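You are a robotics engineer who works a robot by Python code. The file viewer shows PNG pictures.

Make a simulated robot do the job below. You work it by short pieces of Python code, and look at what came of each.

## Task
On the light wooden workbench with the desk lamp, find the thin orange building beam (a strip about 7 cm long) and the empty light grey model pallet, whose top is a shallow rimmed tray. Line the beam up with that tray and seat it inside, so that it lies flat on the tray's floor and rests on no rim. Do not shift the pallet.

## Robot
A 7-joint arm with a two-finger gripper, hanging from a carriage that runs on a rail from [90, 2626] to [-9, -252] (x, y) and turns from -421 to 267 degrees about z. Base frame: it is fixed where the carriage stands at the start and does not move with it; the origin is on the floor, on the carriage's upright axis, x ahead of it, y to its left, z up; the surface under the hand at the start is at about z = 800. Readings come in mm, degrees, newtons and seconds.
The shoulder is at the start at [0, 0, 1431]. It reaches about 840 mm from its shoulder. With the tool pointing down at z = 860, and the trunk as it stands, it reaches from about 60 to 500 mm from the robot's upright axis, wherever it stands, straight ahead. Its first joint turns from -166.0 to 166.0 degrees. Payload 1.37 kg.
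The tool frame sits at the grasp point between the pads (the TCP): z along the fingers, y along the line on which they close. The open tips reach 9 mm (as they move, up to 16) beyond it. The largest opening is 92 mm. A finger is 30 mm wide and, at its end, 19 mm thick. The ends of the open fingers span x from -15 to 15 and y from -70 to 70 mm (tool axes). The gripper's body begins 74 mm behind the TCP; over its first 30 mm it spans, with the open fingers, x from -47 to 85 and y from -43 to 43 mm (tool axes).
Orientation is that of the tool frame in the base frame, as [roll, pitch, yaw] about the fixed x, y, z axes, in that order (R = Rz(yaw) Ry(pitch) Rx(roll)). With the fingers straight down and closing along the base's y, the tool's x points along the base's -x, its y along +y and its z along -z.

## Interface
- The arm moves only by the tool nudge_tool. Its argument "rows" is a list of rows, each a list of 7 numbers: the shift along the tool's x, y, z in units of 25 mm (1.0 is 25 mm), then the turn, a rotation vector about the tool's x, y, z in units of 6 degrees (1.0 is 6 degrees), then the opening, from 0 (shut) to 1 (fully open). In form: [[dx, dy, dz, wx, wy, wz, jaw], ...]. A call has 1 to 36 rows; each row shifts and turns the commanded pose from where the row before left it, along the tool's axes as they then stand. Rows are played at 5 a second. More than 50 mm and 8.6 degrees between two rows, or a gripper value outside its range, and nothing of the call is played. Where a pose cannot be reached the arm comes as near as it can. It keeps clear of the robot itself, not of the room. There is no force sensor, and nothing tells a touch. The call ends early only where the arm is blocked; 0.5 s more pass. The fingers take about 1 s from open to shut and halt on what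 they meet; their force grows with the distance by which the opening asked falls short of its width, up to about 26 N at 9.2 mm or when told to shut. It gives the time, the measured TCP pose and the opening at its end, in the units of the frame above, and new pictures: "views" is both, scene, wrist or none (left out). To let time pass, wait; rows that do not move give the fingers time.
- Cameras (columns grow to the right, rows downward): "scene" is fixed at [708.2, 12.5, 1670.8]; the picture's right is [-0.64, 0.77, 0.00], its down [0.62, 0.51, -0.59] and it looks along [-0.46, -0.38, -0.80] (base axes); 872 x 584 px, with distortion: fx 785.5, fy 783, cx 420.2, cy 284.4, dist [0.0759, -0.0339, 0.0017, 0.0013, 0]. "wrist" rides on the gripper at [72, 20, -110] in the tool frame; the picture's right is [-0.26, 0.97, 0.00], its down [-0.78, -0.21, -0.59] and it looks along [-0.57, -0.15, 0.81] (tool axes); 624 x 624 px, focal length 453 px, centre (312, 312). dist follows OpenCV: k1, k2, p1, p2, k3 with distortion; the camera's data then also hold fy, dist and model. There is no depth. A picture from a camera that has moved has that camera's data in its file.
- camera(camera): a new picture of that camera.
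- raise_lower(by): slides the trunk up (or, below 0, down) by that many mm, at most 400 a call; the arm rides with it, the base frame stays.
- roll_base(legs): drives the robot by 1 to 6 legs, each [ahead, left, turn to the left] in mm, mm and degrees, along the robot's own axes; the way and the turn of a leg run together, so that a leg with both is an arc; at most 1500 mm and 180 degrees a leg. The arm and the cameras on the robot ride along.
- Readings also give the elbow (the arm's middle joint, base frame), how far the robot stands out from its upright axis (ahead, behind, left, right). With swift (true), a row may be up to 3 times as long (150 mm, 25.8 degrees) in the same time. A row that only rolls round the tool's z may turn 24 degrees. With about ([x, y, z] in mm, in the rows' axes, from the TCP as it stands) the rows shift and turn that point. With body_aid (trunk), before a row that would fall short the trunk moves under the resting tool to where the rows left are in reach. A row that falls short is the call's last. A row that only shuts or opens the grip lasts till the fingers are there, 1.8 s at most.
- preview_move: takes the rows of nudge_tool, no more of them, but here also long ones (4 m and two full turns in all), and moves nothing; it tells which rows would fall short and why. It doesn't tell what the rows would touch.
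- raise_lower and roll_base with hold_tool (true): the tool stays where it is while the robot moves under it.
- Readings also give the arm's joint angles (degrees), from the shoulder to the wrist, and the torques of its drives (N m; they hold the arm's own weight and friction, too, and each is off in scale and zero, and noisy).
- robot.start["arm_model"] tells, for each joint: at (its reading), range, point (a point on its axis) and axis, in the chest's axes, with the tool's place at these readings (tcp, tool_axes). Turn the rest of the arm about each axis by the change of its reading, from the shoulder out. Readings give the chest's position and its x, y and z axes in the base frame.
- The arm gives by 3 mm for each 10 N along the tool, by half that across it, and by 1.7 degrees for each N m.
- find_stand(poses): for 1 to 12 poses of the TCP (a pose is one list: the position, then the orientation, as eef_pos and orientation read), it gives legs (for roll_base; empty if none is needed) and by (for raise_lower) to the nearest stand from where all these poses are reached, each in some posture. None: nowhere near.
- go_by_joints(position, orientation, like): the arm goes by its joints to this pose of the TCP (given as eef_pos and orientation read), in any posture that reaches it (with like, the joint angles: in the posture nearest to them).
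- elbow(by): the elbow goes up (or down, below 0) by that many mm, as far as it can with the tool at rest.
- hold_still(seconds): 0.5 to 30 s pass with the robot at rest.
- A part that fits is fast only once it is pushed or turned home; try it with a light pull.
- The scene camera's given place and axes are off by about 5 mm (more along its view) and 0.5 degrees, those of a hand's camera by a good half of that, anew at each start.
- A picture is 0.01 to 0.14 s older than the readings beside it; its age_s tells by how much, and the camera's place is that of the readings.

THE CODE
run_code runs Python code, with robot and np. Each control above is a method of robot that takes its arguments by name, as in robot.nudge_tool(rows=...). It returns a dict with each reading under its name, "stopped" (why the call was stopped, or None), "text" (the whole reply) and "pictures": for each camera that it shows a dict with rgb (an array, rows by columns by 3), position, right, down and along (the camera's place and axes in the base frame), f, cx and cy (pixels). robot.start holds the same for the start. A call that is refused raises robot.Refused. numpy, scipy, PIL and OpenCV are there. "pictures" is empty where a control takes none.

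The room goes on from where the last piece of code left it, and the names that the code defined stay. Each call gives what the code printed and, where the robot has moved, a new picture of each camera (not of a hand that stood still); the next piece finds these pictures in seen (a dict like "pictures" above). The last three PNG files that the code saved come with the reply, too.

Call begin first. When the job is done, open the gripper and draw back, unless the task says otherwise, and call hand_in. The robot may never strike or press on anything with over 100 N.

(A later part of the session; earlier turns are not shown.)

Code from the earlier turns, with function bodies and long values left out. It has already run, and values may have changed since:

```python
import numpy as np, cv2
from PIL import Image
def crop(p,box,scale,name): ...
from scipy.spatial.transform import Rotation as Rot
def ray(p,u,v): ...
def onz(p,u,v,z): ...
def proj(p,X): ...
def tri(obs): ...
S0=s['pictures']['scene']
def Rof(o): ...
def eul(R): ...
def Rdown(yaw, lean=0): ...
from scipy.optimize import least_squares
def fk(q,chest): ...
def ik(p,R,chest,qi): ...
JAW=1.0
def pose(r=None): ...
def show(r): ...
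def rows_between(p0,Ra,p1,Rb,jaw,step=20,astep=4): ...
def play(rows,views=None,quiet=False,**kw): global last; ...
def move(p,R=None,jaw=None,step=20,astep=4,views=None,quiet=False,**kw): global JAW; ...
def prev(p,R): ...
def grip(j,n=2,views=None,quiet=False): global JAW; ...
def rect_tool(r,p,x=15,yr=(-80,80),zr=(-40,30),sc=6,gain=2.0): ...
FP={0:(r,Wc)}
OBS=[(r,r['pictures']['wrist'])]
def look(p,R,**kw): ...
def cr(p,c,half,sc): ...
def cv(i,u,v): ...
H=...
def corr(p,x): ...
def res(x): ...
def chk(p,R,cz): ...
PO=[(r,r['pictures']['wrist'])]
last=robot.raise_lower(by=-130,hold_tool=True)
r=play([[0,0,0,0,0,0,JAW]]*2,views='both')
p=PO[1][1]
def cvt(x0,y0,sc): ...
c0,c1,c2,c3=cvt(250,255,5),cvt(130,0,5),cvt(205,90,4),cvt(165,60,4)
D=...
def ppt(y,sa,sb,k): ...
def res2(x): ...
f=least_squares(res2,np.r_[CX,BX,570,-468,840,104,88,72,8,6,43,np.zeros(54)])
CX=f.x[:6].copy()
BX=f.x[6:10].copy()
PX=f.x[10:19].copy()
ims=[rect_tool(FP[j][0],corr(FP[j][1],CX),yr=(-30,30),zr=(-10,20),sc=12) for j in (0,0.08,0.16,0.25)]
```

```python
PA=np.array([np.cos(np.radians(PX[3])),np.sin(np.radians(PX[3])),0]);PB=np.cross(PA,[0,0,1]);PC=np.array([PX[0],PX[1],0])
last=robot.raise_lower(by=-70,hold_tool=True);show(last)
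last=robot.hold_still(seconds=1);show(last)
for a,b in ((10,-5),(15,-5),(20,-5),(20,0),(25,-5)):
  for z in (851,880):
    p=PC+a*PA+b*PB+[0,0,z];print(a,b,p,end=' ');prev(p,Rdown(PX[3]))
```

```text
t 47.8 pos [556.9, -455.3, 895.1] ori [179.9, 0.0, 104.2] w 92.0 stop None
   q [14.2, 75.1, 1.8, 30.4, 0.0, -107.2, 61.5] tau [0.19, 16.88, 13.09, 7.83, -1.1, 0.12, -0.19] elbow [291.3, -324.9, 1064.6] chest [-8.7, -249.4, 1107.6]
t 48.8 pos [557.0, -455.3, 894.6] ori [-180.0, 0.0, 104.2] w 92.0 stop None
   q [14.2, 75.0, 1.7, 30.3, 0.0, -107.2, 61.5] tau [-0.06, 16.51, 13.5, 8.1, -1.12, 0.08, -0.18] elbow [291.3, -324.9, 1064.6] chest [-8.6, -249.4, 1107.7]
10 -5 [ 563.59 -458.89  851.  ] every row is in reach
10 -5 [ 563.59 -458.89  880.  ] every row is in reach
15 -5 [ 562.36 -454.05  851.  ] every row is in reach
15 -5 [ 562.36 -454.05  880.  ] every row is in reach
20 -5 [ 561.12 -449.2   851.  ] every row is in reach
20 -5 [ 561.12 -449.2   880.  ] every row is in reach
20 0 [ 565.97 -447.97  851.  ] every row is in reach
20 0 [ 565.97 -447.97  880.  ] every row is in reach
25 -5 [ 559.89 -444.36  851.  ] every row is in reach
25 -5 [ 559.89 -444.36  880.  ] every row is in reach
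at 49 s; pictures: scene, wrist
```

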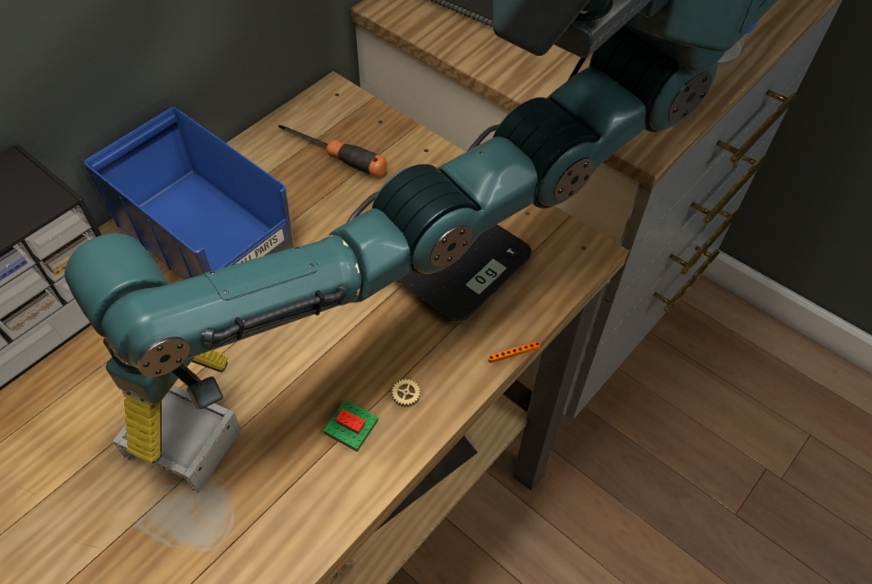

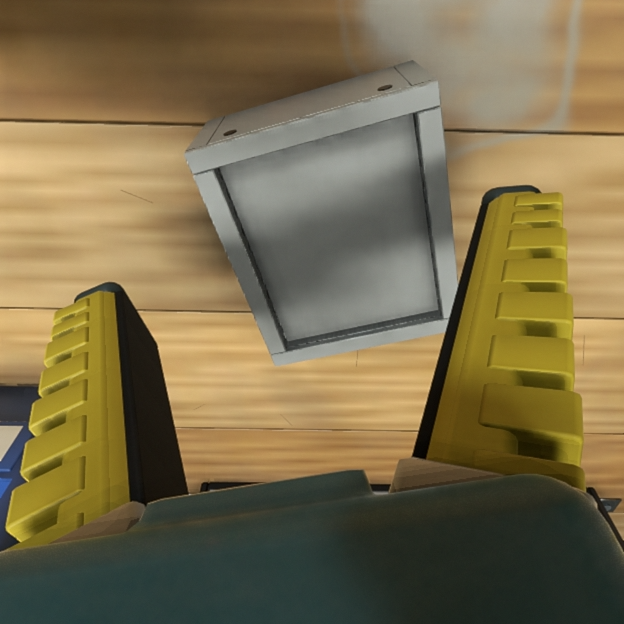

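```python
last=robot.raise_lower(by=323);show(last)
BA=np.array([np.cos(np.radians(BX[3])),np.sin(np.radians(BX[3])),0]);G=np.array([BX[0],BX[1],0])+14*BA
prev(np.array([450,-380,1000]),Rdown(130))
move([450,-380,1000],Rdown(130),jaw=0.3,step=30)
prev(G+[0,0,880],Rdown(BX[3]))
move(G+[0,0,880],Rdown(BX[3]),step=25)
r=move(G+[0,0,840],Rdown(BX[3]),step=8,views='both');print(G)
```

```text
t 53.8 pos [556.7, -454.8, 1216.8] ori [-180.0, -0.1, 104.2] w 92.0 stop None
   q [14.2, 74.5, 4.6, 27.6, 0.0, -106.8, 61.5] tau [0.04, 16.95, 13.69, 8.48, -1.07, 0.02, -0.18] elbow [290.9, -325.9, 1390.8] chest [-8.6, -248.5, 1425.9]
every row is in reach
t 56.0 pos [452.1, -381.6, 1001.5] ori [-180.0, 0.0, 130.1] w 28.5 stop None
   q [8.6, 20.8, 19.8, 64.0, -0.1, -104.5, 41.1] tau [0.58, 11.74, 12.19, 7.84, -1.02, -0.05, -0.16] elbow [171.8, -277.6, 1185.9] chest [-8.6, -248.6, 1425.8]
every row is in reach
t 59.0 pos [208.1, -226.5, 877.9] ori [-179.9, 0.2, 148.0] w 28.5 stop None
   q [-22.4, -32.6, 20.1, 102.6, -0.2, -90.2, 54.3] tau [0.18, 0.64, 6.2, 8.06, -1.05, 0.11, -0.18] elbow [-84.9, -280.4, 1133.0] chest [-8.5, -248.5, 1425.8]
t 60.5 pos [206.2, -225.2, 839.8] ori [179.9, 0.0, 148.0] w 28.5 stop None
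   q [-22.3, -30.0, 17.0, 96.6, 0.0, -83.6, 54.2] tau [-0.44, 0.7, 6.53, 8.48, -1.13, 0.03, -0.19] elbow [-82.8, -277.9, 1128.4] chest [-8.6, -248.5, 1425.8]
[ 206.85 -227.88    0.  ]
at 60 s; pictures: scene, wrist
```

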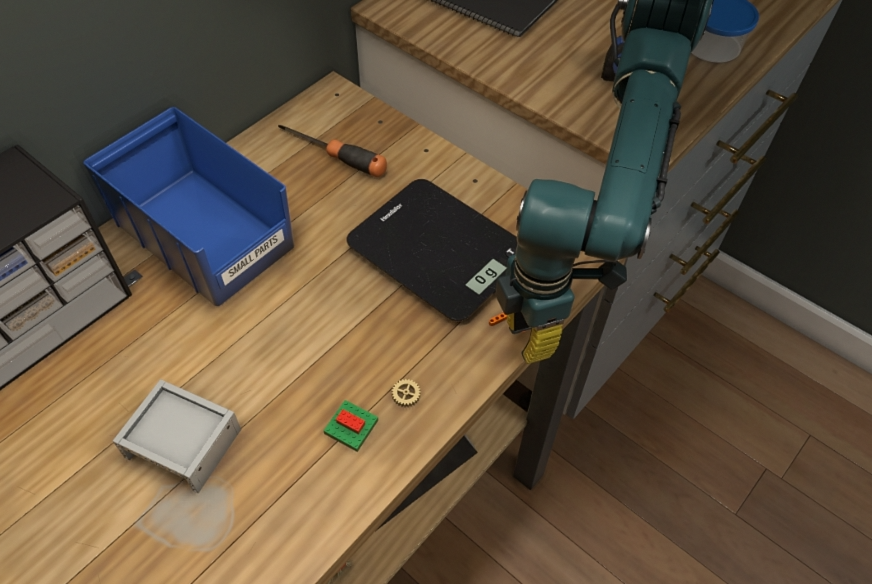

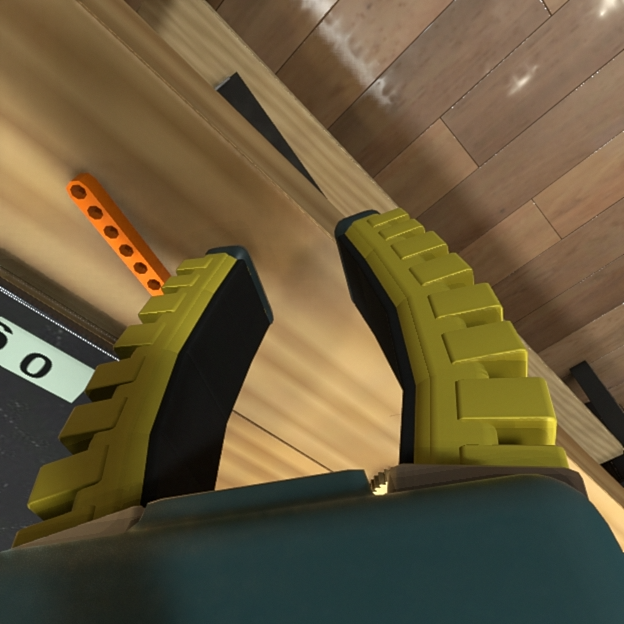

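```python
Wm=r['pictures']['wrist'];pm=corr(Wm,CX)
print(onz(pm,78,190,808.5),onz(pm,154,284,808.5))
move(G+[0,0,900],Rdown(BX[3]),step=12,quiet=True)
grip(1.0,2,quiet=True)
r=move([170,-250,900],Rdown(BX[3]),step=12,views='both')
r=robot.hold_still(seconds=2);last=r
w=robot.camera(camera='wrist')['pictures']['wrist'];sc=robot.camera(camera='scene')['pictures']['scene']
Image.fromarray(np.hstack([r0['rgb'] for r0 in (w,)])).save('a.png')
d=np.abs(sc['rgb'].astype(int)-S0['rgb']).max(2);Image.fromarray(np.clip(d*3,0,255).astype(np.uint8)).save('b.png')
```

```text
[ 139.45 -261.54  808.5 ] [ 176.87 -276.43  808.5 ]
t 64.5 pos [169.3, -250.9, 900.7] ori [180.0, 0.0, 148.5] w 91.4 stop None
   q [-19.4, -41.9, 21.8, 111.8, 0.0, -91.6, 50.8] tau [0.12, -0.66, 5.68, 7.94, -1.24, -0.01, -0.21] elbow [-125.0, -292.0, 1150.0] chest [-8.6, -248.5, 1425.8]
at 66 s; pictures: scene, wrist, a.png, b.png
```

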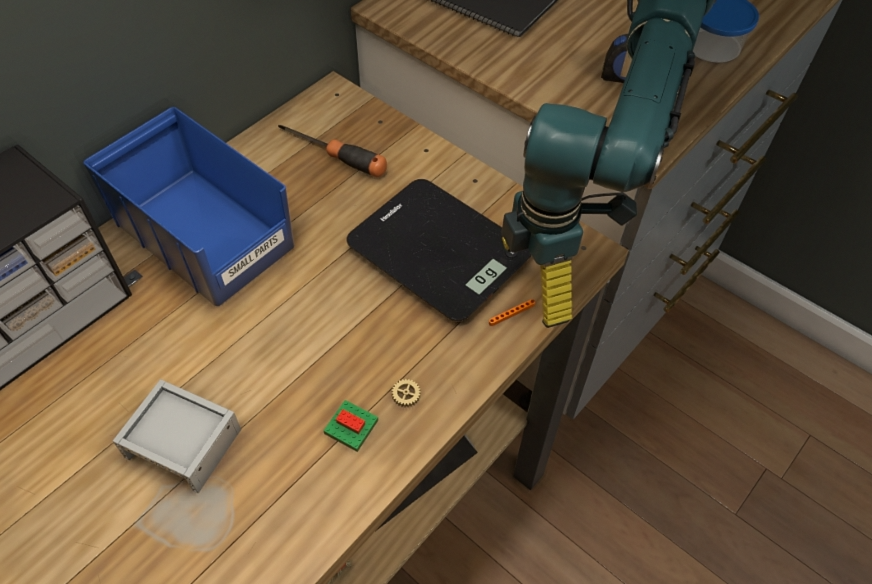

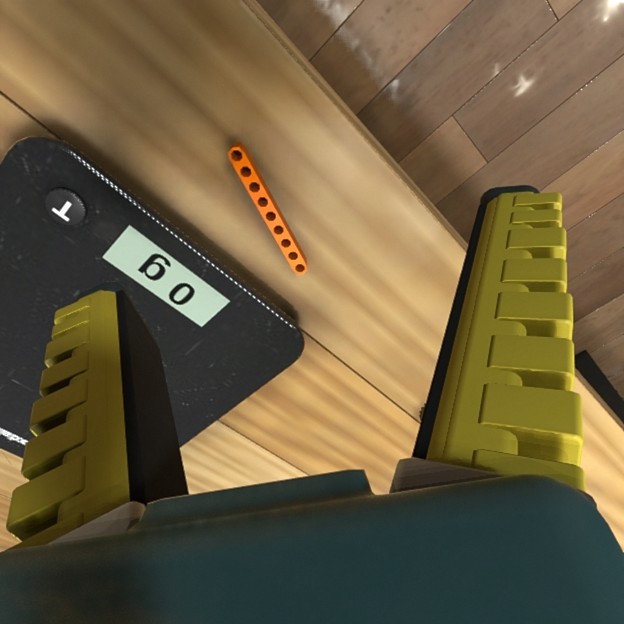

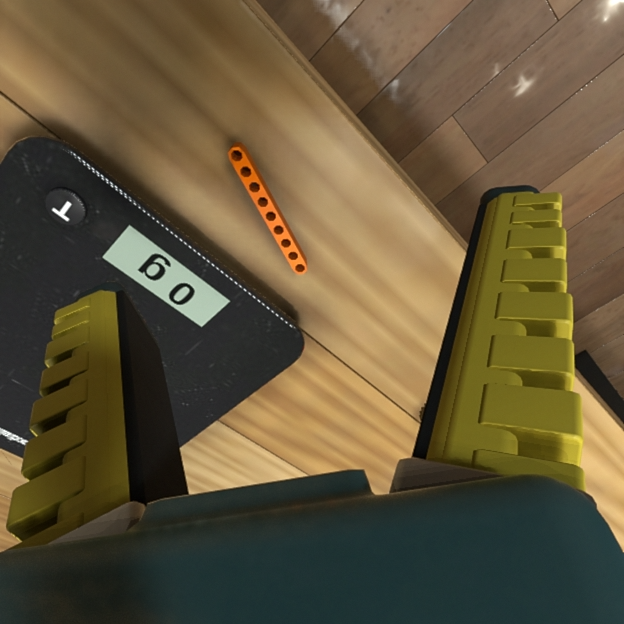

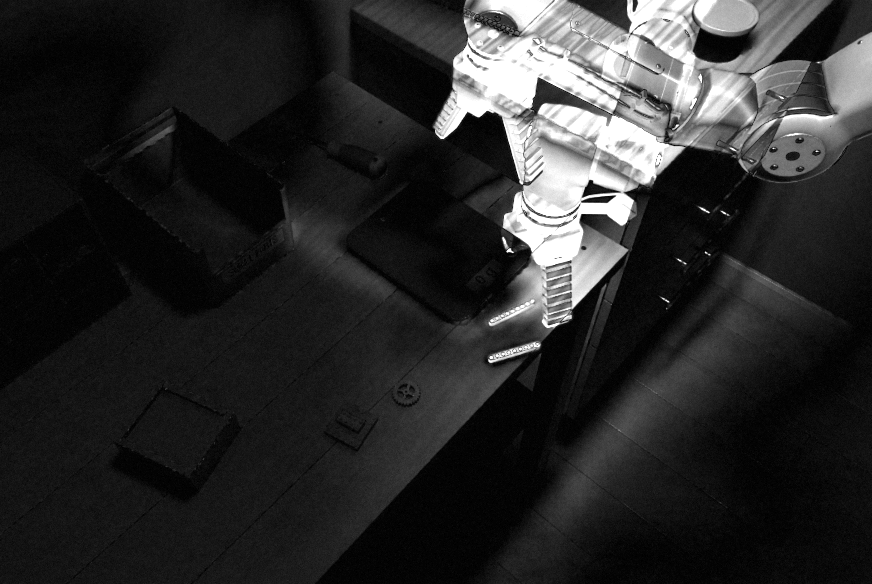

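```python
from scipy import ndimage as ndi
def holes(p):
    im=p['rgb'].astype(float);R_,G_,B_=im[...,0],im[...,1],im[...,2]
    m=(R_>120)&(R_>1.45*G_)&(R_>2.0*B_)
    m=ndi.binary_closing(m,iterations=1)
    lab,n=ndi.label(m);sz=ndi.sum(m,lab,range(1,n+1));m=lab==(1+np.argmax(sz))
    return m
w2=corr(w,CX)
Image.fromarray(cr(w,(240,230),120,5)).save('a.png')
A=onz(w2,236.5,155.5,808.5);B=onz(w2,300,268,808.5);print(A,B,np.linalg.norm(A-B),np.degrees(np.arctan2(*(A-B)[1::-1])))
for uv in [(70,150),(180,237),(290,322)]:
    print([onz(w2,*uv,z) for z in (810,818)])
print(tri([(w2,181,294),(corr(OBS[0][1],CX),101,234)]))
```

```text
[ 139.8  -262.58  808.5 ] [ 199.44 -285.95  808.5 ] 64.05158298821307 158.60100292215537
[array([  85.14, -310.29,  810.  ]), array([  86.56, -305.66,  818.  ])]
[array([ 143.86, -312.86,  810.  ]), array([ 142.95, -308.12,  818.  ])]
[array([ 218.53, -315.1 ,  810.  ]), array([ 214.66, -310.28,  818.  ])]
(array([ 163.49, -341.43,  808.73]), [np.float64(0.5510597475734004), np.float64(0.5510597475733401)])
at 66 s; pictures: a.png
```

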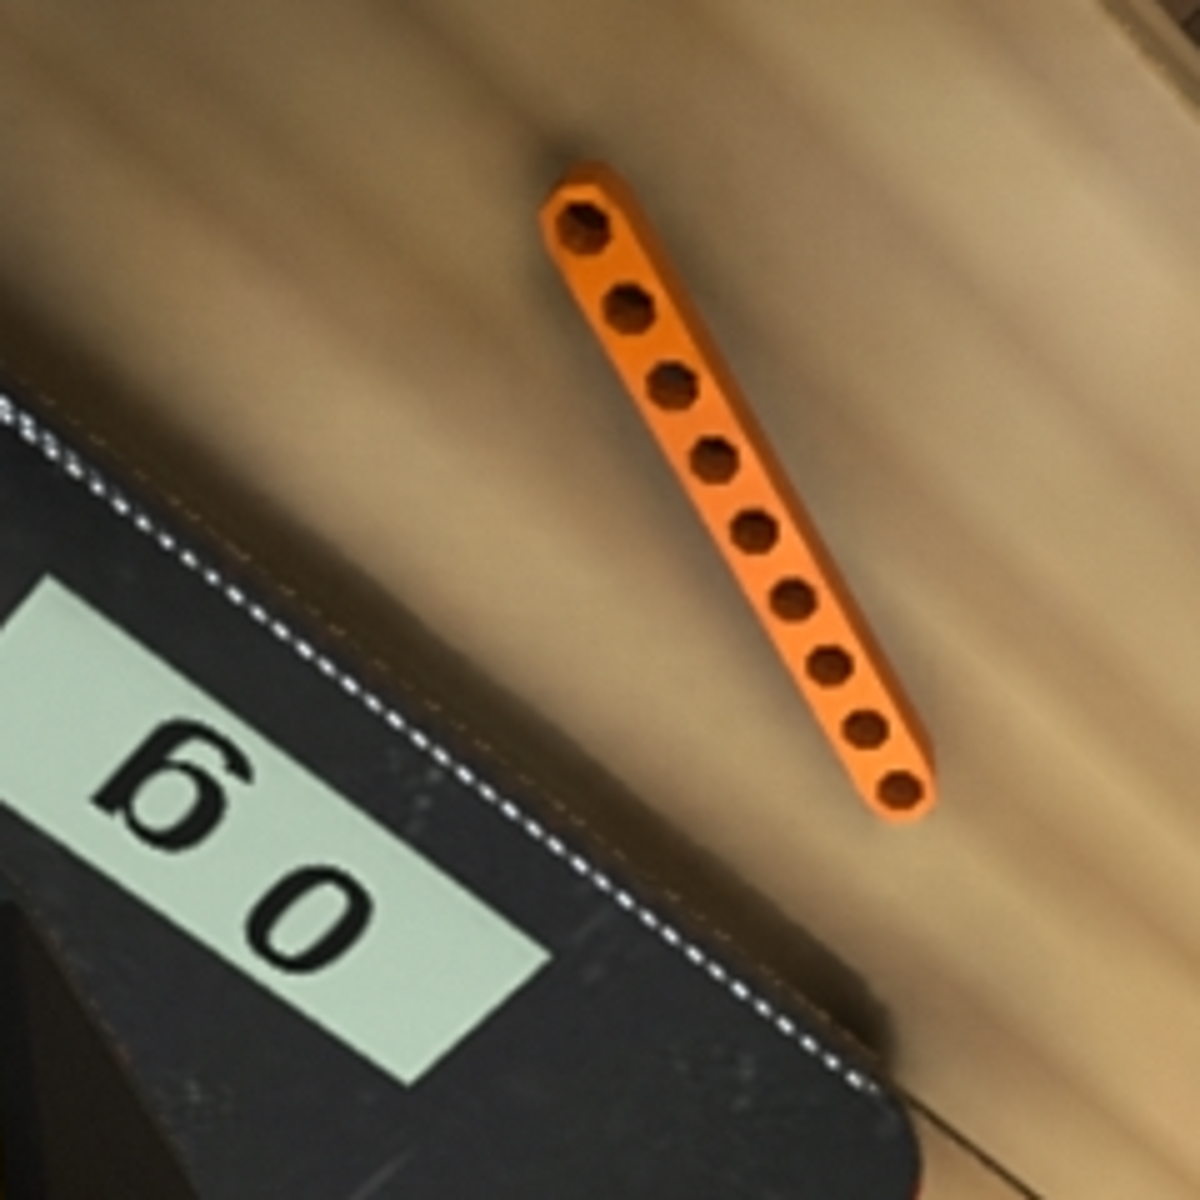

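```python
# fixed camera in tool frame (mean of the readings) + correction
allv=OBS+PO+[FP[j] for j in FP]
Pc=np.mean([pose(r)[1].T@(p['position']-pose(r)[0]) for r,p in OBS+PO],0)
Rc=Rot.from_matrix([pose(r)[1].T@np.stack([p['right'],p['down'],p['along']],1) for r,p in OBS+PO]).mean().as_matrix()
print(Pc,Rc.T)
Pc=np.array([72,20,-110.])
CT=corr(dict(position=Pc,right=Rc[:,0],down=Rc[:,1],along=Rc[:,2],f=452.8,cx=312.,cy=312.),CX);print(CT)
def hole_px(p):
    im=p['rgb'].astype(float);R_,G_,B_=im[...,0],im[...,1],im[...,2]
    m=(R_>130)&(R_>1.42*G_)&(R_>2.0*B_)
    lab,n=ndi.label(m);sz=ndi.sum(m,lab,range(1,n+1));out=[]
    for k in np.where(sz>60)[0]:
        mk=lab==k+1;hl=ndi.binary_fill_holes(mk)&~mk
        l2,n2=ndi.label(hl)
        for j in range(1,n2+1):
            yy,xx=np.where(l2==j)
            if len(xx)>25: out.append((xx.mean(),yy.mean(),len(xx)))
    return np.array(sorted(out,key=lambda a:a[1]))
def beam_tool(p,idx=None,pts=None):
    h=hole_px(p) if pts is None else np.array(pts,float)
    idx=np.arange(len(h)) if idx is None else np.array(idx)
    def rs(x):
        d=np.array([np.cos(np.radians(x[3])),np.sin(np.radians(x[3])),0])
        return (proj(CT,x[:3]+np.outer(32-8*idx,d))-h[:len(idx),:2]).ravel()
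    f=least_squares(rs,[-14,0,30,0]);return f.x,np.sqrt(np.mean(f.fun**2)),h
def tmove(d,rv=(0,0,0),n=1,views=None,quiet=False,wait=0):
    rows=[[*(np.array(d,float)/25/n),*(np.array(rv,float)/6/n),JAW]]*n+[[0,0,0,0,0,0,JAW]]*wait
    return play([[float(x) for x in r] for r in rows],views,quiet)
BA=np.array([np.cos(np.radians(158.6)),np.sin(np.radians(158.6)),0]);G=np.array([169.6,-274.3,0])+14*BA
prev(G+[0,0,812],Rdown(158.6))
move(G+[0,0,880],Rdown(158.6),jaw=0.3,step=10)
r=move(G+[0,0,845],Rdown(158.6),step=6,views='both')
print(beam_tool(r['pictures']['wrist']))
```

```text
[  72.16   20.42 -109.3 ] [[-0.26  0.97  0.  ]
 [-0.78 -0.21 -0.59]
 [-0.57 -0.15  0.81]]
{'position': array([  71.46,   22.77, -111.45]), 'right': array([-0.26,  0.97, -0.  ]), 'down': array([-0.78, -0.21, -0.59]), 'along': array([-0.57, -0.15,  0.81]), 'f': 452.8, 'cx': 312.0, 'cy': 312.0}
every row is in reach
t 67.6 pos [156.2, -268.7, 882.4] ori [179.8, -0.2, 158.3] w 28.4 stop None
   q [-14.4, -42.7, 19.8, 110.2, 0.2, -87.4, 36.0] tau [-0.89, -1.56, 4.94, 8.43, -1.23, 0.08, -0.11] elbow [-140.1, -285.2, 1152.7] chest [-8.7, -248.5, 1425.8]
t 69.4 pos [158.4, -267.9, 844.3] ori [-179.8, 0.1, 158.8] w 28.4 stop None
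   q [-15.1, -39.5, 16.8, 103.6, -0.3, -80.8, 36.3] tau [-0.97, -1.4, 5.18, 7.83, -1.2, 0.13, -0.1] elbow [-129.8, -283.9, 1148.5] chest [-8.7, -248.5, 1425.8]
(array([-12.85,  -2.  ,  35.65,   0.24]), np.float64(0.07570476030336504), array([[281.54, 189.72, 149.  ],
       [288.4 , 211.21, 134.  ],
       [294.83, 231.87, 126.  ],
       [300.77, 250.92, 116.  ],
       [306.52, 269.05, 105.  ],
       [311.84, 286.28,  86.  ],
       [317.08, 302.66,  77.  ],
       [322.07, 318.32,  68.  ],
       [326.72, 333.02,  57.  ]]))
at 69 s; pictures: scene, wrist
```

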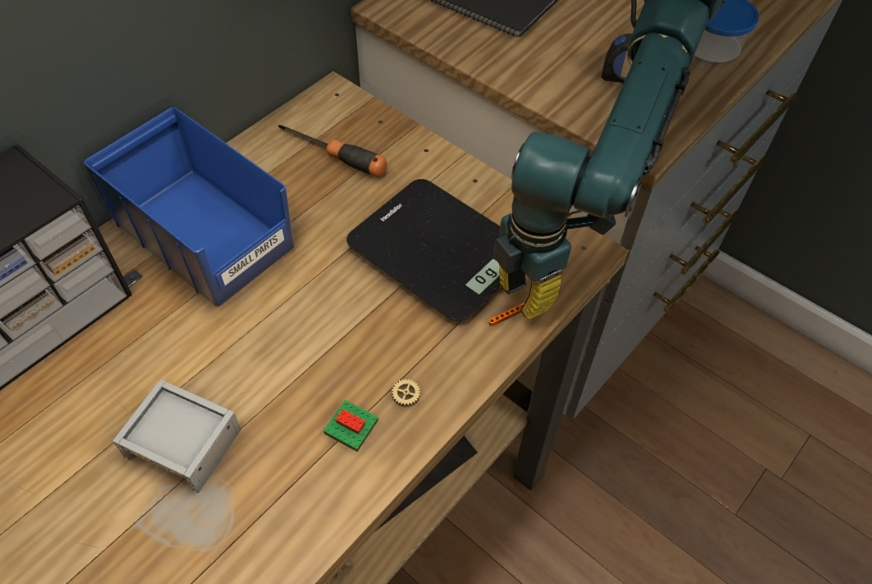

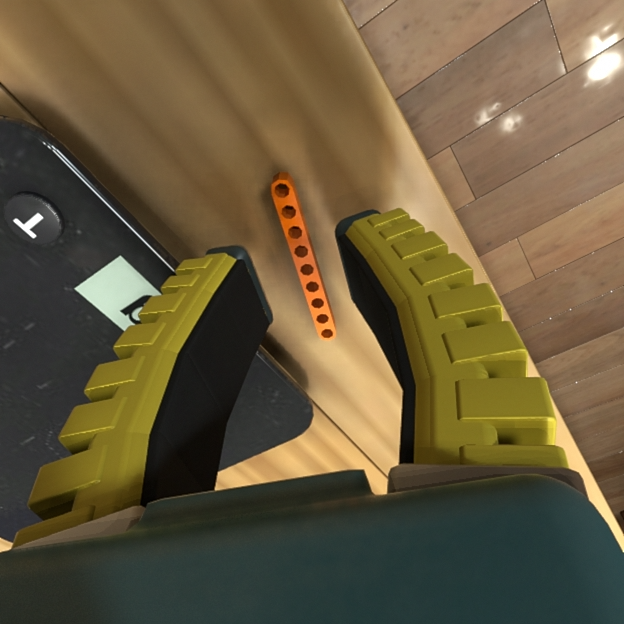

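```python
ID=dict(eef_pos=[0,0,0],orientation=[0,0,0])
def rectT(p,**kw):
    q=dict(CT);q['rgb']=p['rgb'];return rect_tool(ID,q,**kw)
grip(0.18,2,quiet=True)
r=tmove([0.5,-2,14],n=4,wait=1,views='wrist');print(beam_tool(r['pictures']['wrist'])[:2])
Image.fromarray(np.vstack([rectT(FP[0][1],yr=(-35,35),zr=(-10,25),sc=12),rectT(r['pictures']['wrist'],yr=(-35,35),zr=(-10,35),sc=12)])).save('a.png')
```

```text
t 71.4 pos [155.9, -268.4, 831.2] ori [-179.8, 0.1, 158.8] w 17.5 stop None
   q [-14.7, -38.4, 15.6, 101.1, -0.3, -78.3, 35.8] tau [-0.43, -1.1, 4.78, 8.22, -1.17, 0.11, -0.18] elbow [-128.4, -278.5, 1146.5] chest [-8.7, -248.5, 1425.8]
(array([-7.75,  3.74,  2.26,  0.11]), np.float64(4.064687569437591))
at 71 s; pictures: scene, wrist, a.png
```

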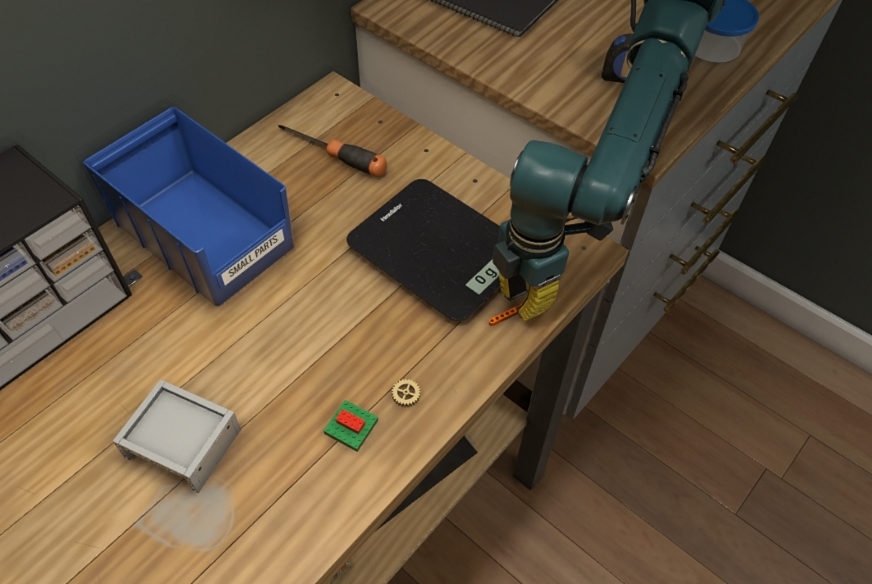

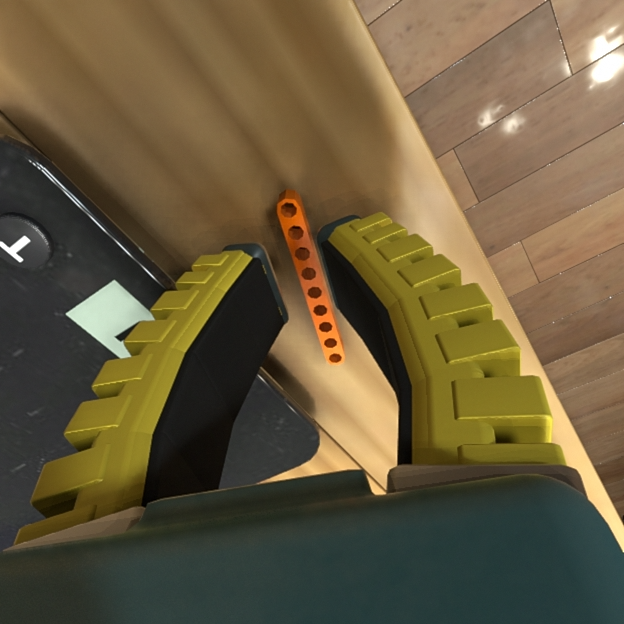

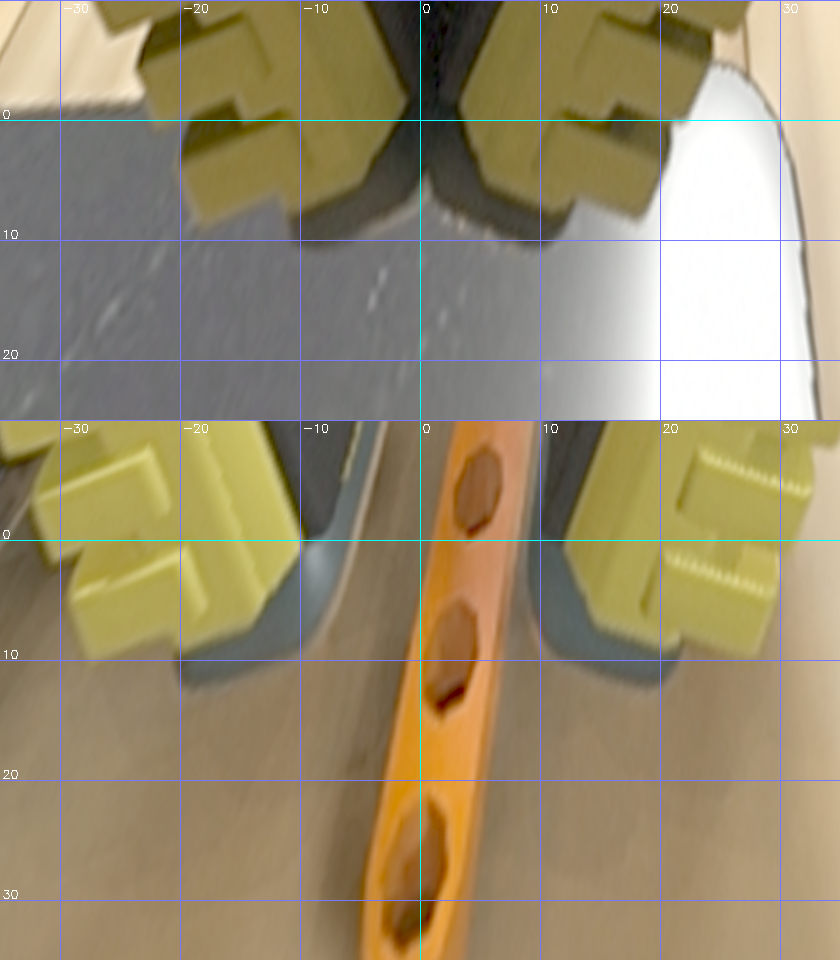

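```python
def beam_fit(p,x0):
    h=hole_px(p);x=np.array(x0,float)
    def model(x,idx):
        d=np.array([np.cos(np.radians(x[3])),np.sin(np.radians(x[3])),0])
        return proj(CT,x[:3]+np.outer(32-8*idx,d))
    for it in range(2):
        m=model(x,np.arange(9));dd=np.linalg.norm(h[:,None,:2]-m[None],axis=2)
        idx=dd.argmin(1);ok=dd.min(1)<(10 if it==0 else 1.5)
        if ok.sum()<3: break
        f=least_squares(lambda x:(model(x,idx[ok])-h[ok,:2]).ravel(),x);x=f.x
    return x,round(float(np.sqrt(np.mean(f.fun**2))),2),idx[ok]
bx,e,ix=beam_fit(r['pictures']['wrist'],[-13.3,0,21.6,0.2]);print(bx,e,ix)
def stepdown(dz,dy=0,dx=0):
    global bx,r
    r=tmove([dx,dy,dz],n=max(1,int(abs(dz)/2)),wait=1,views='wrist',quiet=True)
    bx,e,ix=beam_fit(r['pictures']['wrist'],bx-[dx,dy,dz,0])
    print(dz,'beam',bx,e,len(ix),'z',r['eef_pos'][2],'w',r['gripper_width'],'tau',r['joint torques'][1:6])
stepdown(8,dy=bx[1]-0.8)
stepdown(3,dy=bx[1]-0.8)
for i in range(3): stepdown(1)
```

```text
[-14.44   0.53  21.5    0.04] 0.27 [0 1 3 4 5 6 7 8]
8 beam [-14.5    1.26  13.97   0.14] 0.1 6 z 822.6 w 17.5 tau [-1.31, 4.81, 7.91, -1.15, 0.11]
3 beam [-14.08   0.63  11.56   0.19] 0.38 7 z 821.4 w 17.5 tau [-0.88, 4.75, 7.79, -1.12, 0.13]
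1 beam [-14.1    0.58   9.52   0.15] 0.24 7 z 817.8 w 17.5 tau [-0.46, 4.71, 7.7, -1.11, 0.05]
1 beam [-14.07   0.63   8.53   0.16] 0.34 7 z 817.3 w 17.5 tau [-0.81, 4.84, 7.67, -1.1, 0.06]
1 beam [-13.13   1.02   7.04   0.19] 0.16 7 z 816.3 w 17.5 tau [-0.48, 4.8, 7.41, -1.07, 0.03]
at 75 s; pictures: scene, wrist
```

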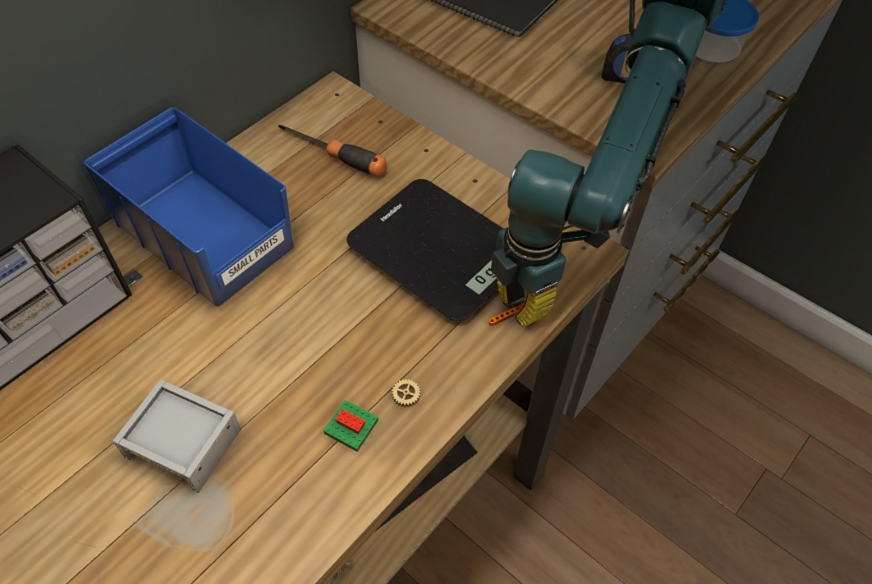

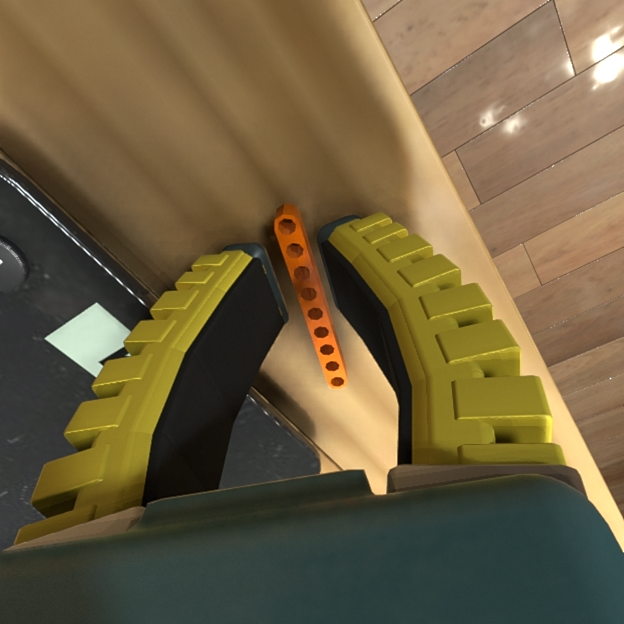

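```python
def shift(pa,pb,box):
    x0,y0,x1,y1=box
    a=cv2.cvtColor(pa['rgb'],cv2.COLOR_RGB2GRAY).astype(np.float32)[y0:y1,x0:x1]
    b=cv2.cvtColor(pb['rgb'],cv2.COLOR_RGB2GRAY).astype(np.float32)[y0:y1,x0:x1]
    M=np.eye(2,3,dtype=np.float32)
    try: _,M=cv2.findTransformECC(a,b,M,cv2.MOTION_TRANSLATION,(3,100,1e-5),None,3)
    except Exception as e: return np.array([np.nan,np.nan])
    return M[:,2]
for i in range(5):
    pa=r['pictures']['wrist'];stepdown(0.7);pb=r['pictures']['wrist']
    sh=shift(pa,pb,(318,335,356,400))
    print('    far end shift',sh,'fingerL',shift(pa,pb,(180,235,255,290)),'fingerR',shift(pa,pb,(325,205,420,260)))
    if r['joint torques'][3]<6.7 or sh[1]<0.6: break
```

```text
0.7 beam [-14.26   0.52   5.93   0.12] 0.18 7 z 815.0 w 17.5 tau [-0.28, 4.99, 7.68, -1.09, 0.13]
    far end shift [-0.51  4.58] fingerL [-0.02  0.04] fingerR [0.08 0.03]
0.7 beam [-13.74   0.59   5.19   0.26] 0.35 7 z 814.7 w 17.8 tau [-0.92, 4.76, 7.17, -0.99, 0.11]
    far end shift [-0.28  0.57] fingerL [-0.05  0.06] fingerR [0.22 0.03]
at 76 s; pictures: scene, wrist
```

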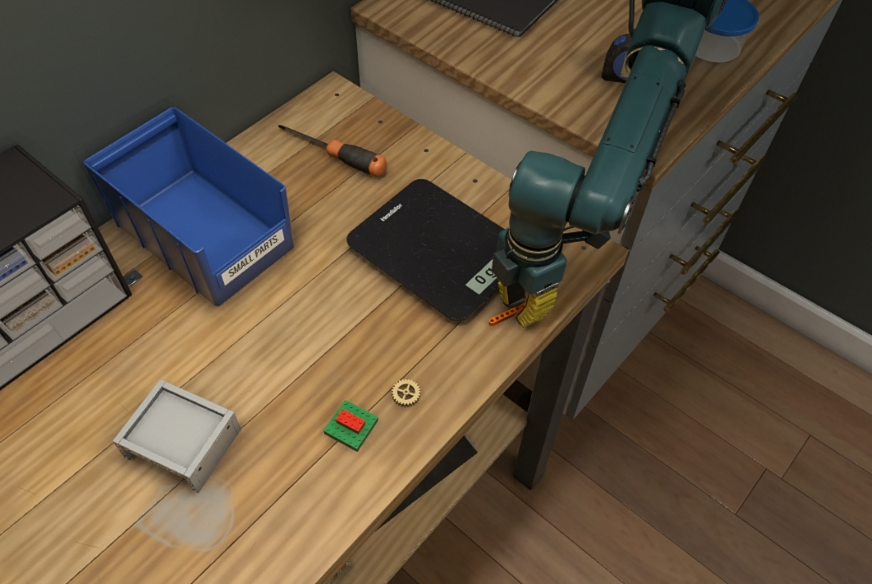

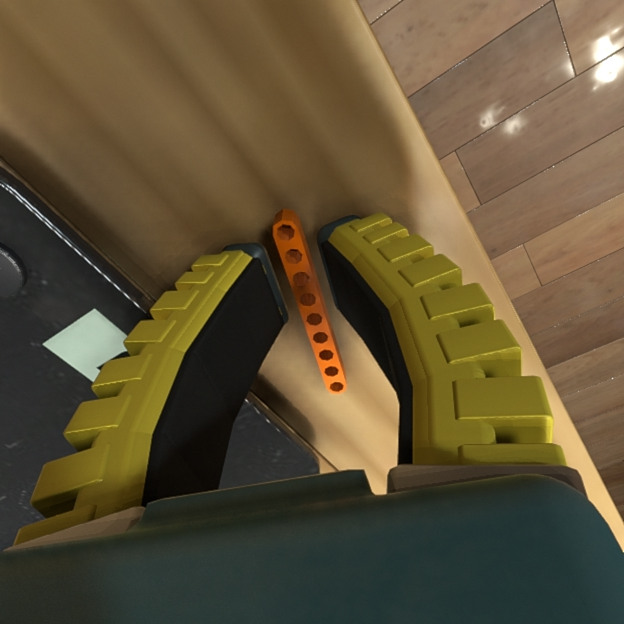

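```python
r=grip(0.11,2,'wrist');print(beam_fit(r['pictures']['wrist'],bx))
stepdown(0.4)
r=grip(0.03,3,'wrist');print(beam_fit(r['pictures']['wrist'],bx))
Image.fromarray(cr(r['pictures']['wrist'],(305,300),110,5)).save('a.png')
```

```text
t 76.3 pos [156.0, -269.3, 814.6] ori [-179.8, 0.1, 158.8] w 11.3 stop None
   q [-14.6, -36.7, 14.3, 98.1, -0.3, -75.6, 35.8] tau [-0.34, -0.74, 4.52, 7.75, -1.09, 0.05, -0.15] elbow [-127.1, -279.2, 1141.3] chest [-8.7, -248.5, 1425.8]
(array([-14.09,   0.51,   5.39,   0.17]), 0.21, array([0, 4, 5, 6, 7, 8]))
0.4 beam [-13.71   0.6    4.45   0.23] 0.5 6 z 813.7 w 11.9 tau [-1.0, 4.56, 7.5, -0.99, 0.04]
t 78.0 pos [155.9, -269.6, 813.9] ori [-179.8, 0.1, 158.8] w 6.2 stop None
   q [-14.5, -36.7, 14.3, 98.0, -0.3, -75.5, 35.7] tau [-0.09, -0.83, 4.81, 7.36, -1.06, 0.1, -0.19] elbow [-125.0, -280.4, 1142.2] chest [-8.7, -248.5, 1425.8]
(array([-14.04,   0.29,   4.53,   0.47]), 0.39, array([0, 4, 5, 6, 7, 8]))
at 78 s; pictures: scene, wrist, a.png
```

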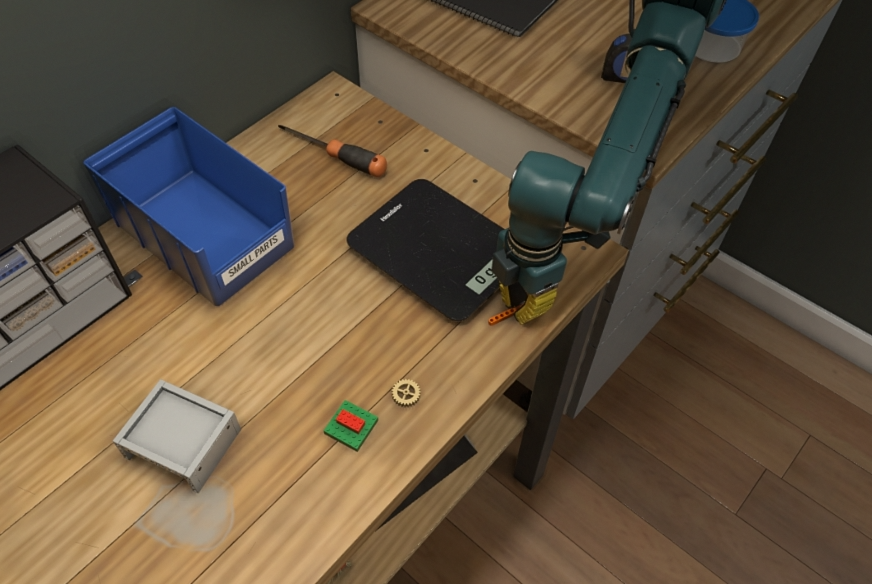

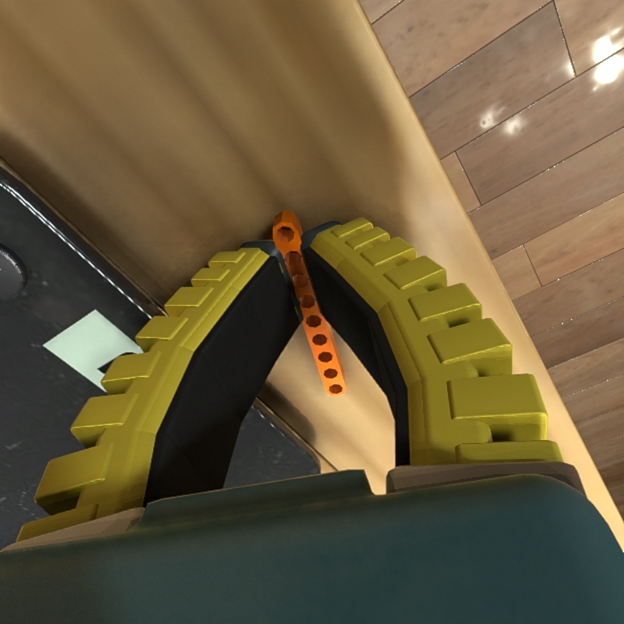

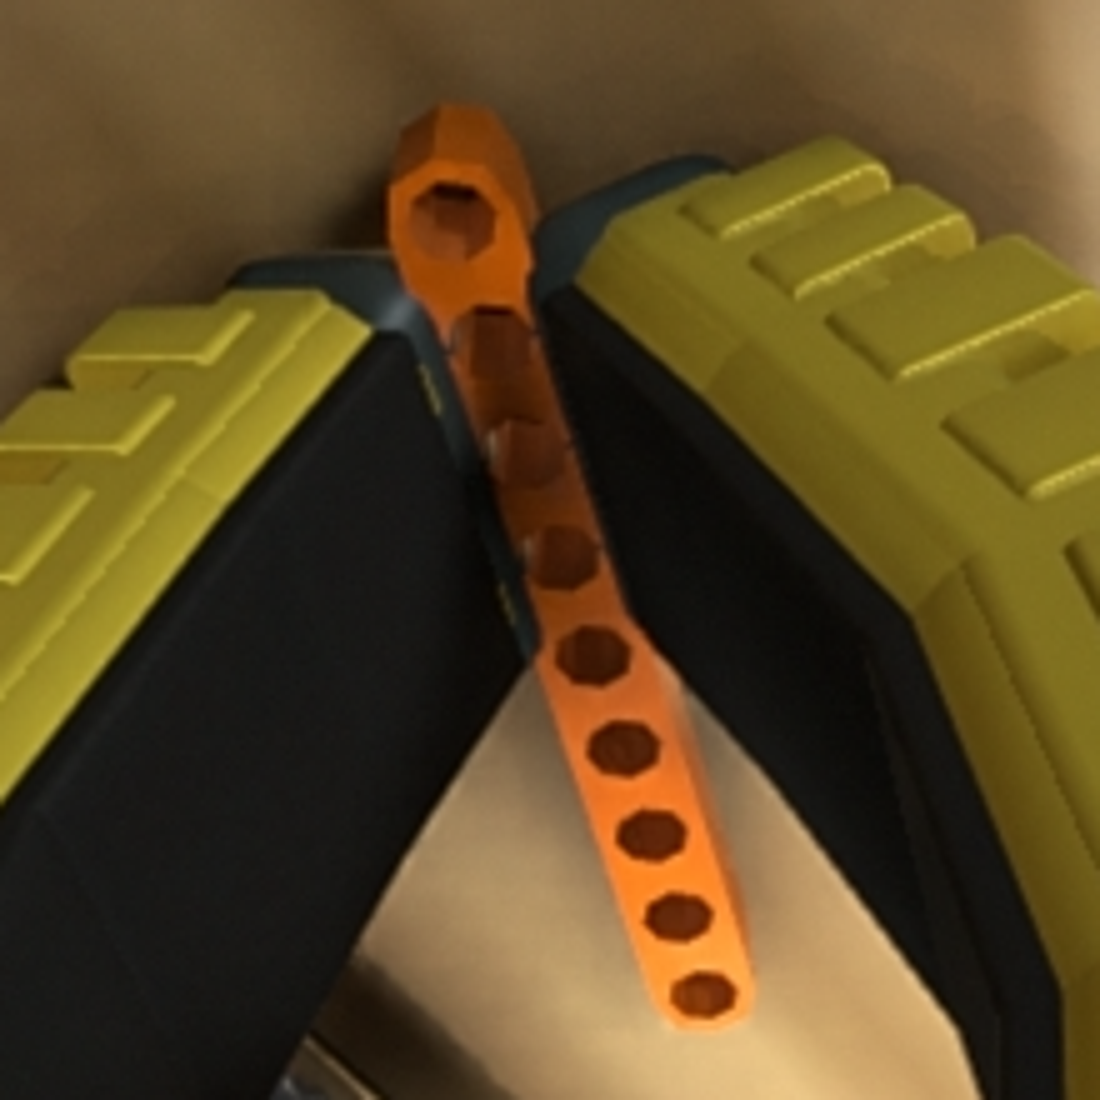

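```python
Wg=r['pictures']['wrist'];bx=beam_fit(Wg,bx)[0]
def held(r):
    p=r['pictures']['wrist']
    try: print('beam in hand',*beam_fit(p,bx),'w',r['gripper_width'],'far',shift(Wg,p,(318,345,348,392)),'near',shift(Wg,p,(276,218,300,248)))
    except Exception as e: print('fit failed',e,r['gripper_width'])
r=tmove([0,0,-6],n=6,wait=1,views='wrist');held(r)
last=robot.hold_still(seconds=4)
r=tmove([0,0,0],views='wrist');held(r)
Image.fromarray(cr(r['pictures']['wrist'],(305,300),110,5)).save('a.png')
```

```text
t 79.6 pos [155.8, -270.1, 821.4] ori [-179.8, 0.1, 158.8] w 6.2 stop None
   q [-14.4, -37.3, 14.9, 99.2, -0.3, -76.7, 35.5] tau [0.61, -1.11, 5.19, 8.08, -1.09, 0.01, -0.21] elbow [-125.4, -278.9, 1142.5] chest [-8.7, -248.5, 1425.8]
beam in hand [-14.46   0.19   5.09   0.22] 0.35 [0 4 5 6 7 8] w 6.2 far [ 0.15 -0.23] near [-0.15  0.06]
t 83.8 pos [155.9, -270.1, 821.4] ori [-179.8, 0.1, 158.8] w 6.2 stop None
   q [-14.4, -37.3, 14.9, 99.2, -0.3, -76.7, 35.5] tau [-0.03, -0.61, 4.57, 7.85, -1.09, 0.06, -0.18] elbow [-125.4, -278.9, 1142.5] chest [-8.7, -248.5, 1425.8]
beam in hand [-14.23   0.23   4.82   0.59] 0.13 [0 4 5 6 7] w 6.2 far [ 0.31 -0.25] near [-0.3  0.1]
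at 84 s; pictures: scene, wrist, a.png
```

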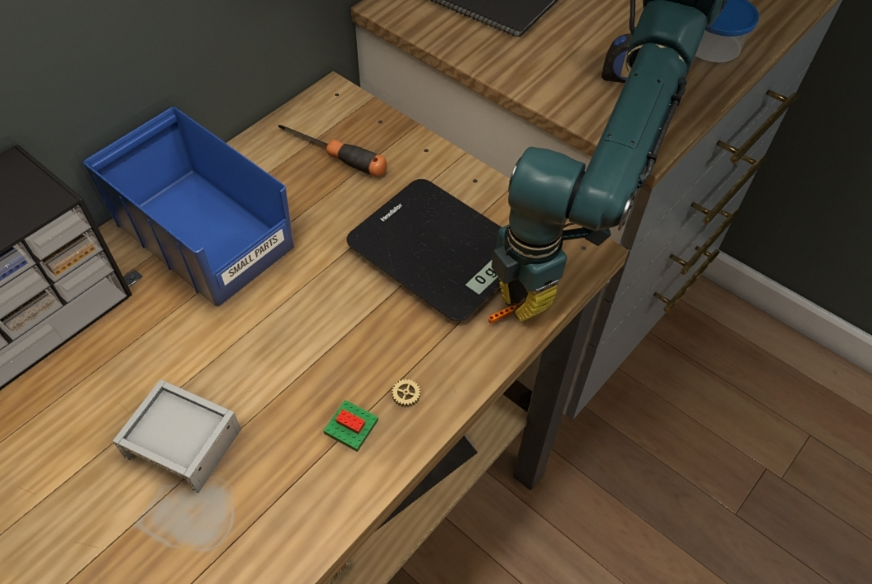

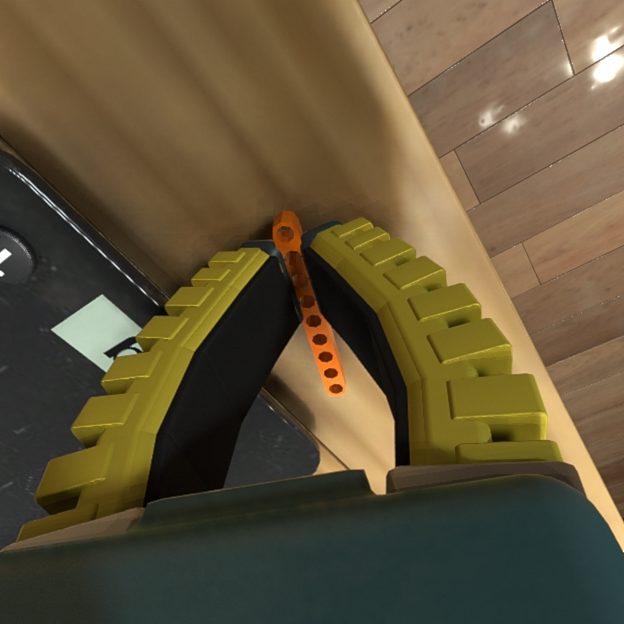

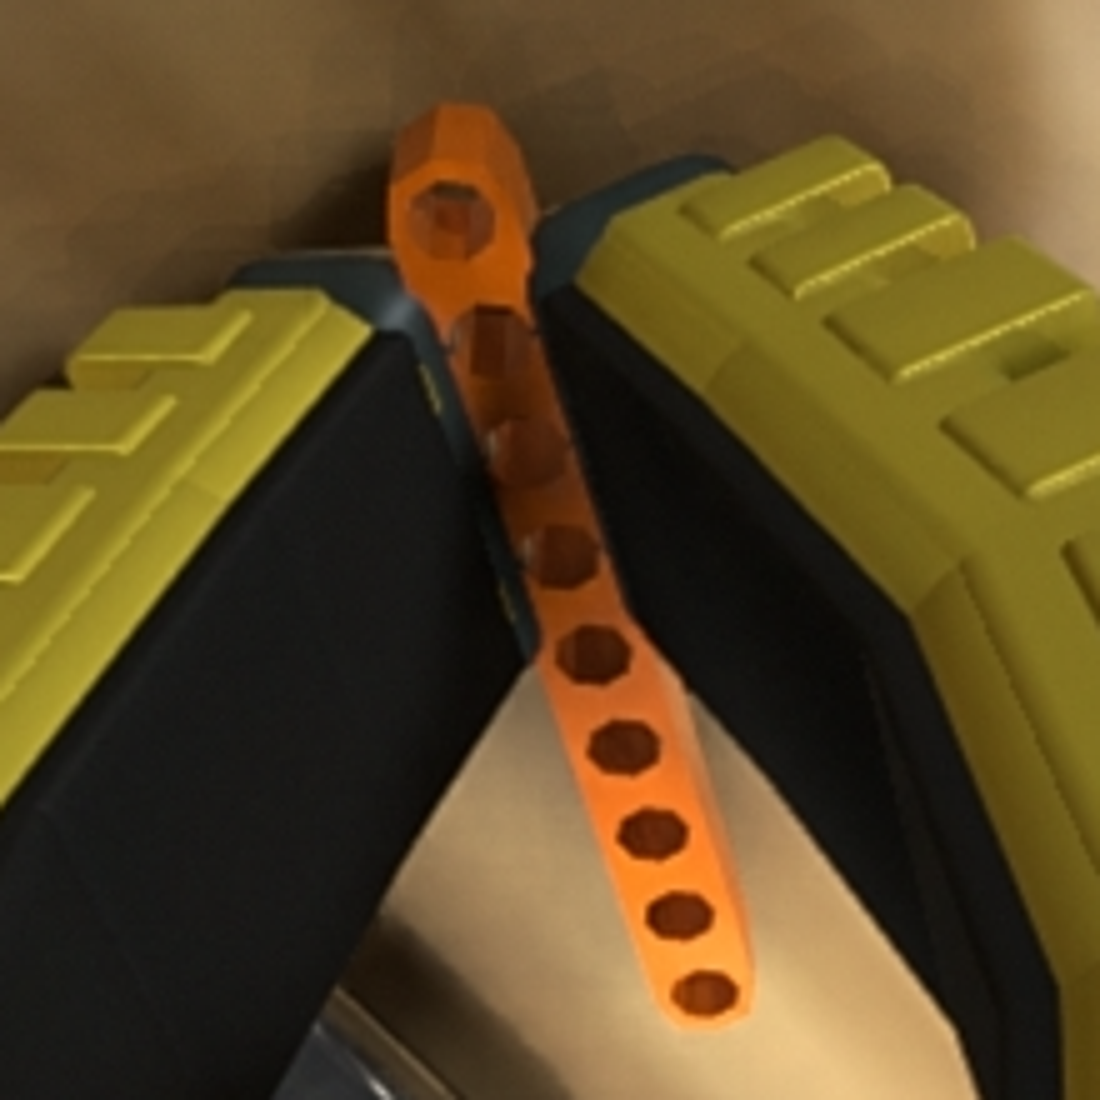

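```python
r=tmove([0,0,-55],n=8,wait=0,views='wrist');held(r)
for p,cz in (([450,-380,880],1426),([450,-380,880],1270),([530,-425,880],1270),([545,-435,880],1200),([545,-435,880],1108)): chk(p,Rdown(110),cz)
prev(np.array([450,-380,880]),Rdown(120))
r=move([450,-380,880],Rdown(120),step=12,astep=3,views='wrist');held(r)
last=robot.raise_lower(by=-170,hold_tool=True);show(last)
r=tmove([0,0,0],wait=2,views='both');held(r)
```

```text
t 85.9 pos [156.1, -268.9, 875.3] ori [-179.9, 0.2, 158.8] w 6.2 stop None
   q [-15.0, -42.7, 19.7, 109.0, -0.3, -85.8, 36.1] tau [-0.42, -1.58, 5.24, 8.0, -1.13, -0.02, -0.13] elbow [-136.4, -282.1, 1153.0] chest [-8.7, -248.5, 1425.8]
beam in hand [-14.66   0.1    5.23   0.22] 0.14 [0 4 5 6 7 8] w 6.2 far [ 0.35 -0.27] near [-0.14  3.24]
[450, -380, 880] 1426 [  8.72  28.71   4.61  48.67   0.01 -81.99  61.27] err 0.0 j3/j4 z [[65.0, -260.0, 1289.0], [179.0, -277.0, 1178.0]]
[450, -380, 880] 1270 [   8.72   21.33   21.39   67.74    0.01 -110.46   61.27] err 0.0 j3/j4 z [[47.0, -257.0, 1125.0], [177.0, -277.0, 1034.0]]
[530, -425, 880] 1270 [ 12.02  51.92   3.04  39.93   0.   -94.89  57.97] err 0.0 j3/j4 z [[111.0, -274.0, 1174.0], [256.0, -305.0, 1113.0]]
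[545, -435, 880] 1200 [  12.68   59.3     3.45   38.57    0.01 -101.32   57.31] err 0.0 j3/j4 z [[122.0, -278.0, 1120.0], [273.0, -312.0, 1080.0]]
[545, -435, 880] 1108 [  12.68   63.87    7.59   41.22    0.01 -112.68   57.31] err 0.0 j3/j4 z [[128.0, -279.0, 1039.0], [283.0, -314.0, 1023.0]]
every row is in reach
t 91.7 pos [448.4, -380.2, 881.4] ori [-179.9, -0.1, 119.8] w 6.2 stop None
   q [8.6, 26.5, 9.6, 45.7, 0.0, -82.0, 51.5] tau [0.6, 11.38, 11.81, 8.43, -1.09, 0.0, -0.13] elbow [179.5, -276.7, 1179.9] chest [-8.8, -248.5, 1425.8]
beam in hand [-14.63   0.11   5.19   0.24] 0.09 [0 5 6 7 8] w 6.2 far [ 0.06 -0.12] near [-0.59  1.96]
t 95.2 pos [449.9, -379.4, 882.7] ori [-180.0, 0.0, 119.8] w 6.2 stop None
   q [8.6, 22.1, 21.1, 69.4, 0.0, -112.7, 51.5] tau [0.03, 11.38, 11.86, 7.85, -1.07, 0.12, -0.13] elbow [181.1, -279.2, 1024.2] chest [-8.2, -248.3, 1259.3]
t 95.8 pos [449.8, -379.4, 882.3] ori [-179.9, 0.0, 119.8] w 6.2 stop None
   q [8.6, 22.0, 21.1, 69.4, 0.0, -112.7, 51.5] tau [0.09, 11.38, 12.0, 7.97, -1.02, 0.07, -0.17] elbow [180.7, -278.0, 1025.1] chest [-8.2, -248.3, 1259.3]
beam in hand [-14.72   0.1    5.31   0.22] 0.07 [0 5 6 7 8] w 6.2 far [ 0.08 -0.29] near [-0.64  2.02]
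at 96 s; pictures: scene, wrist
```

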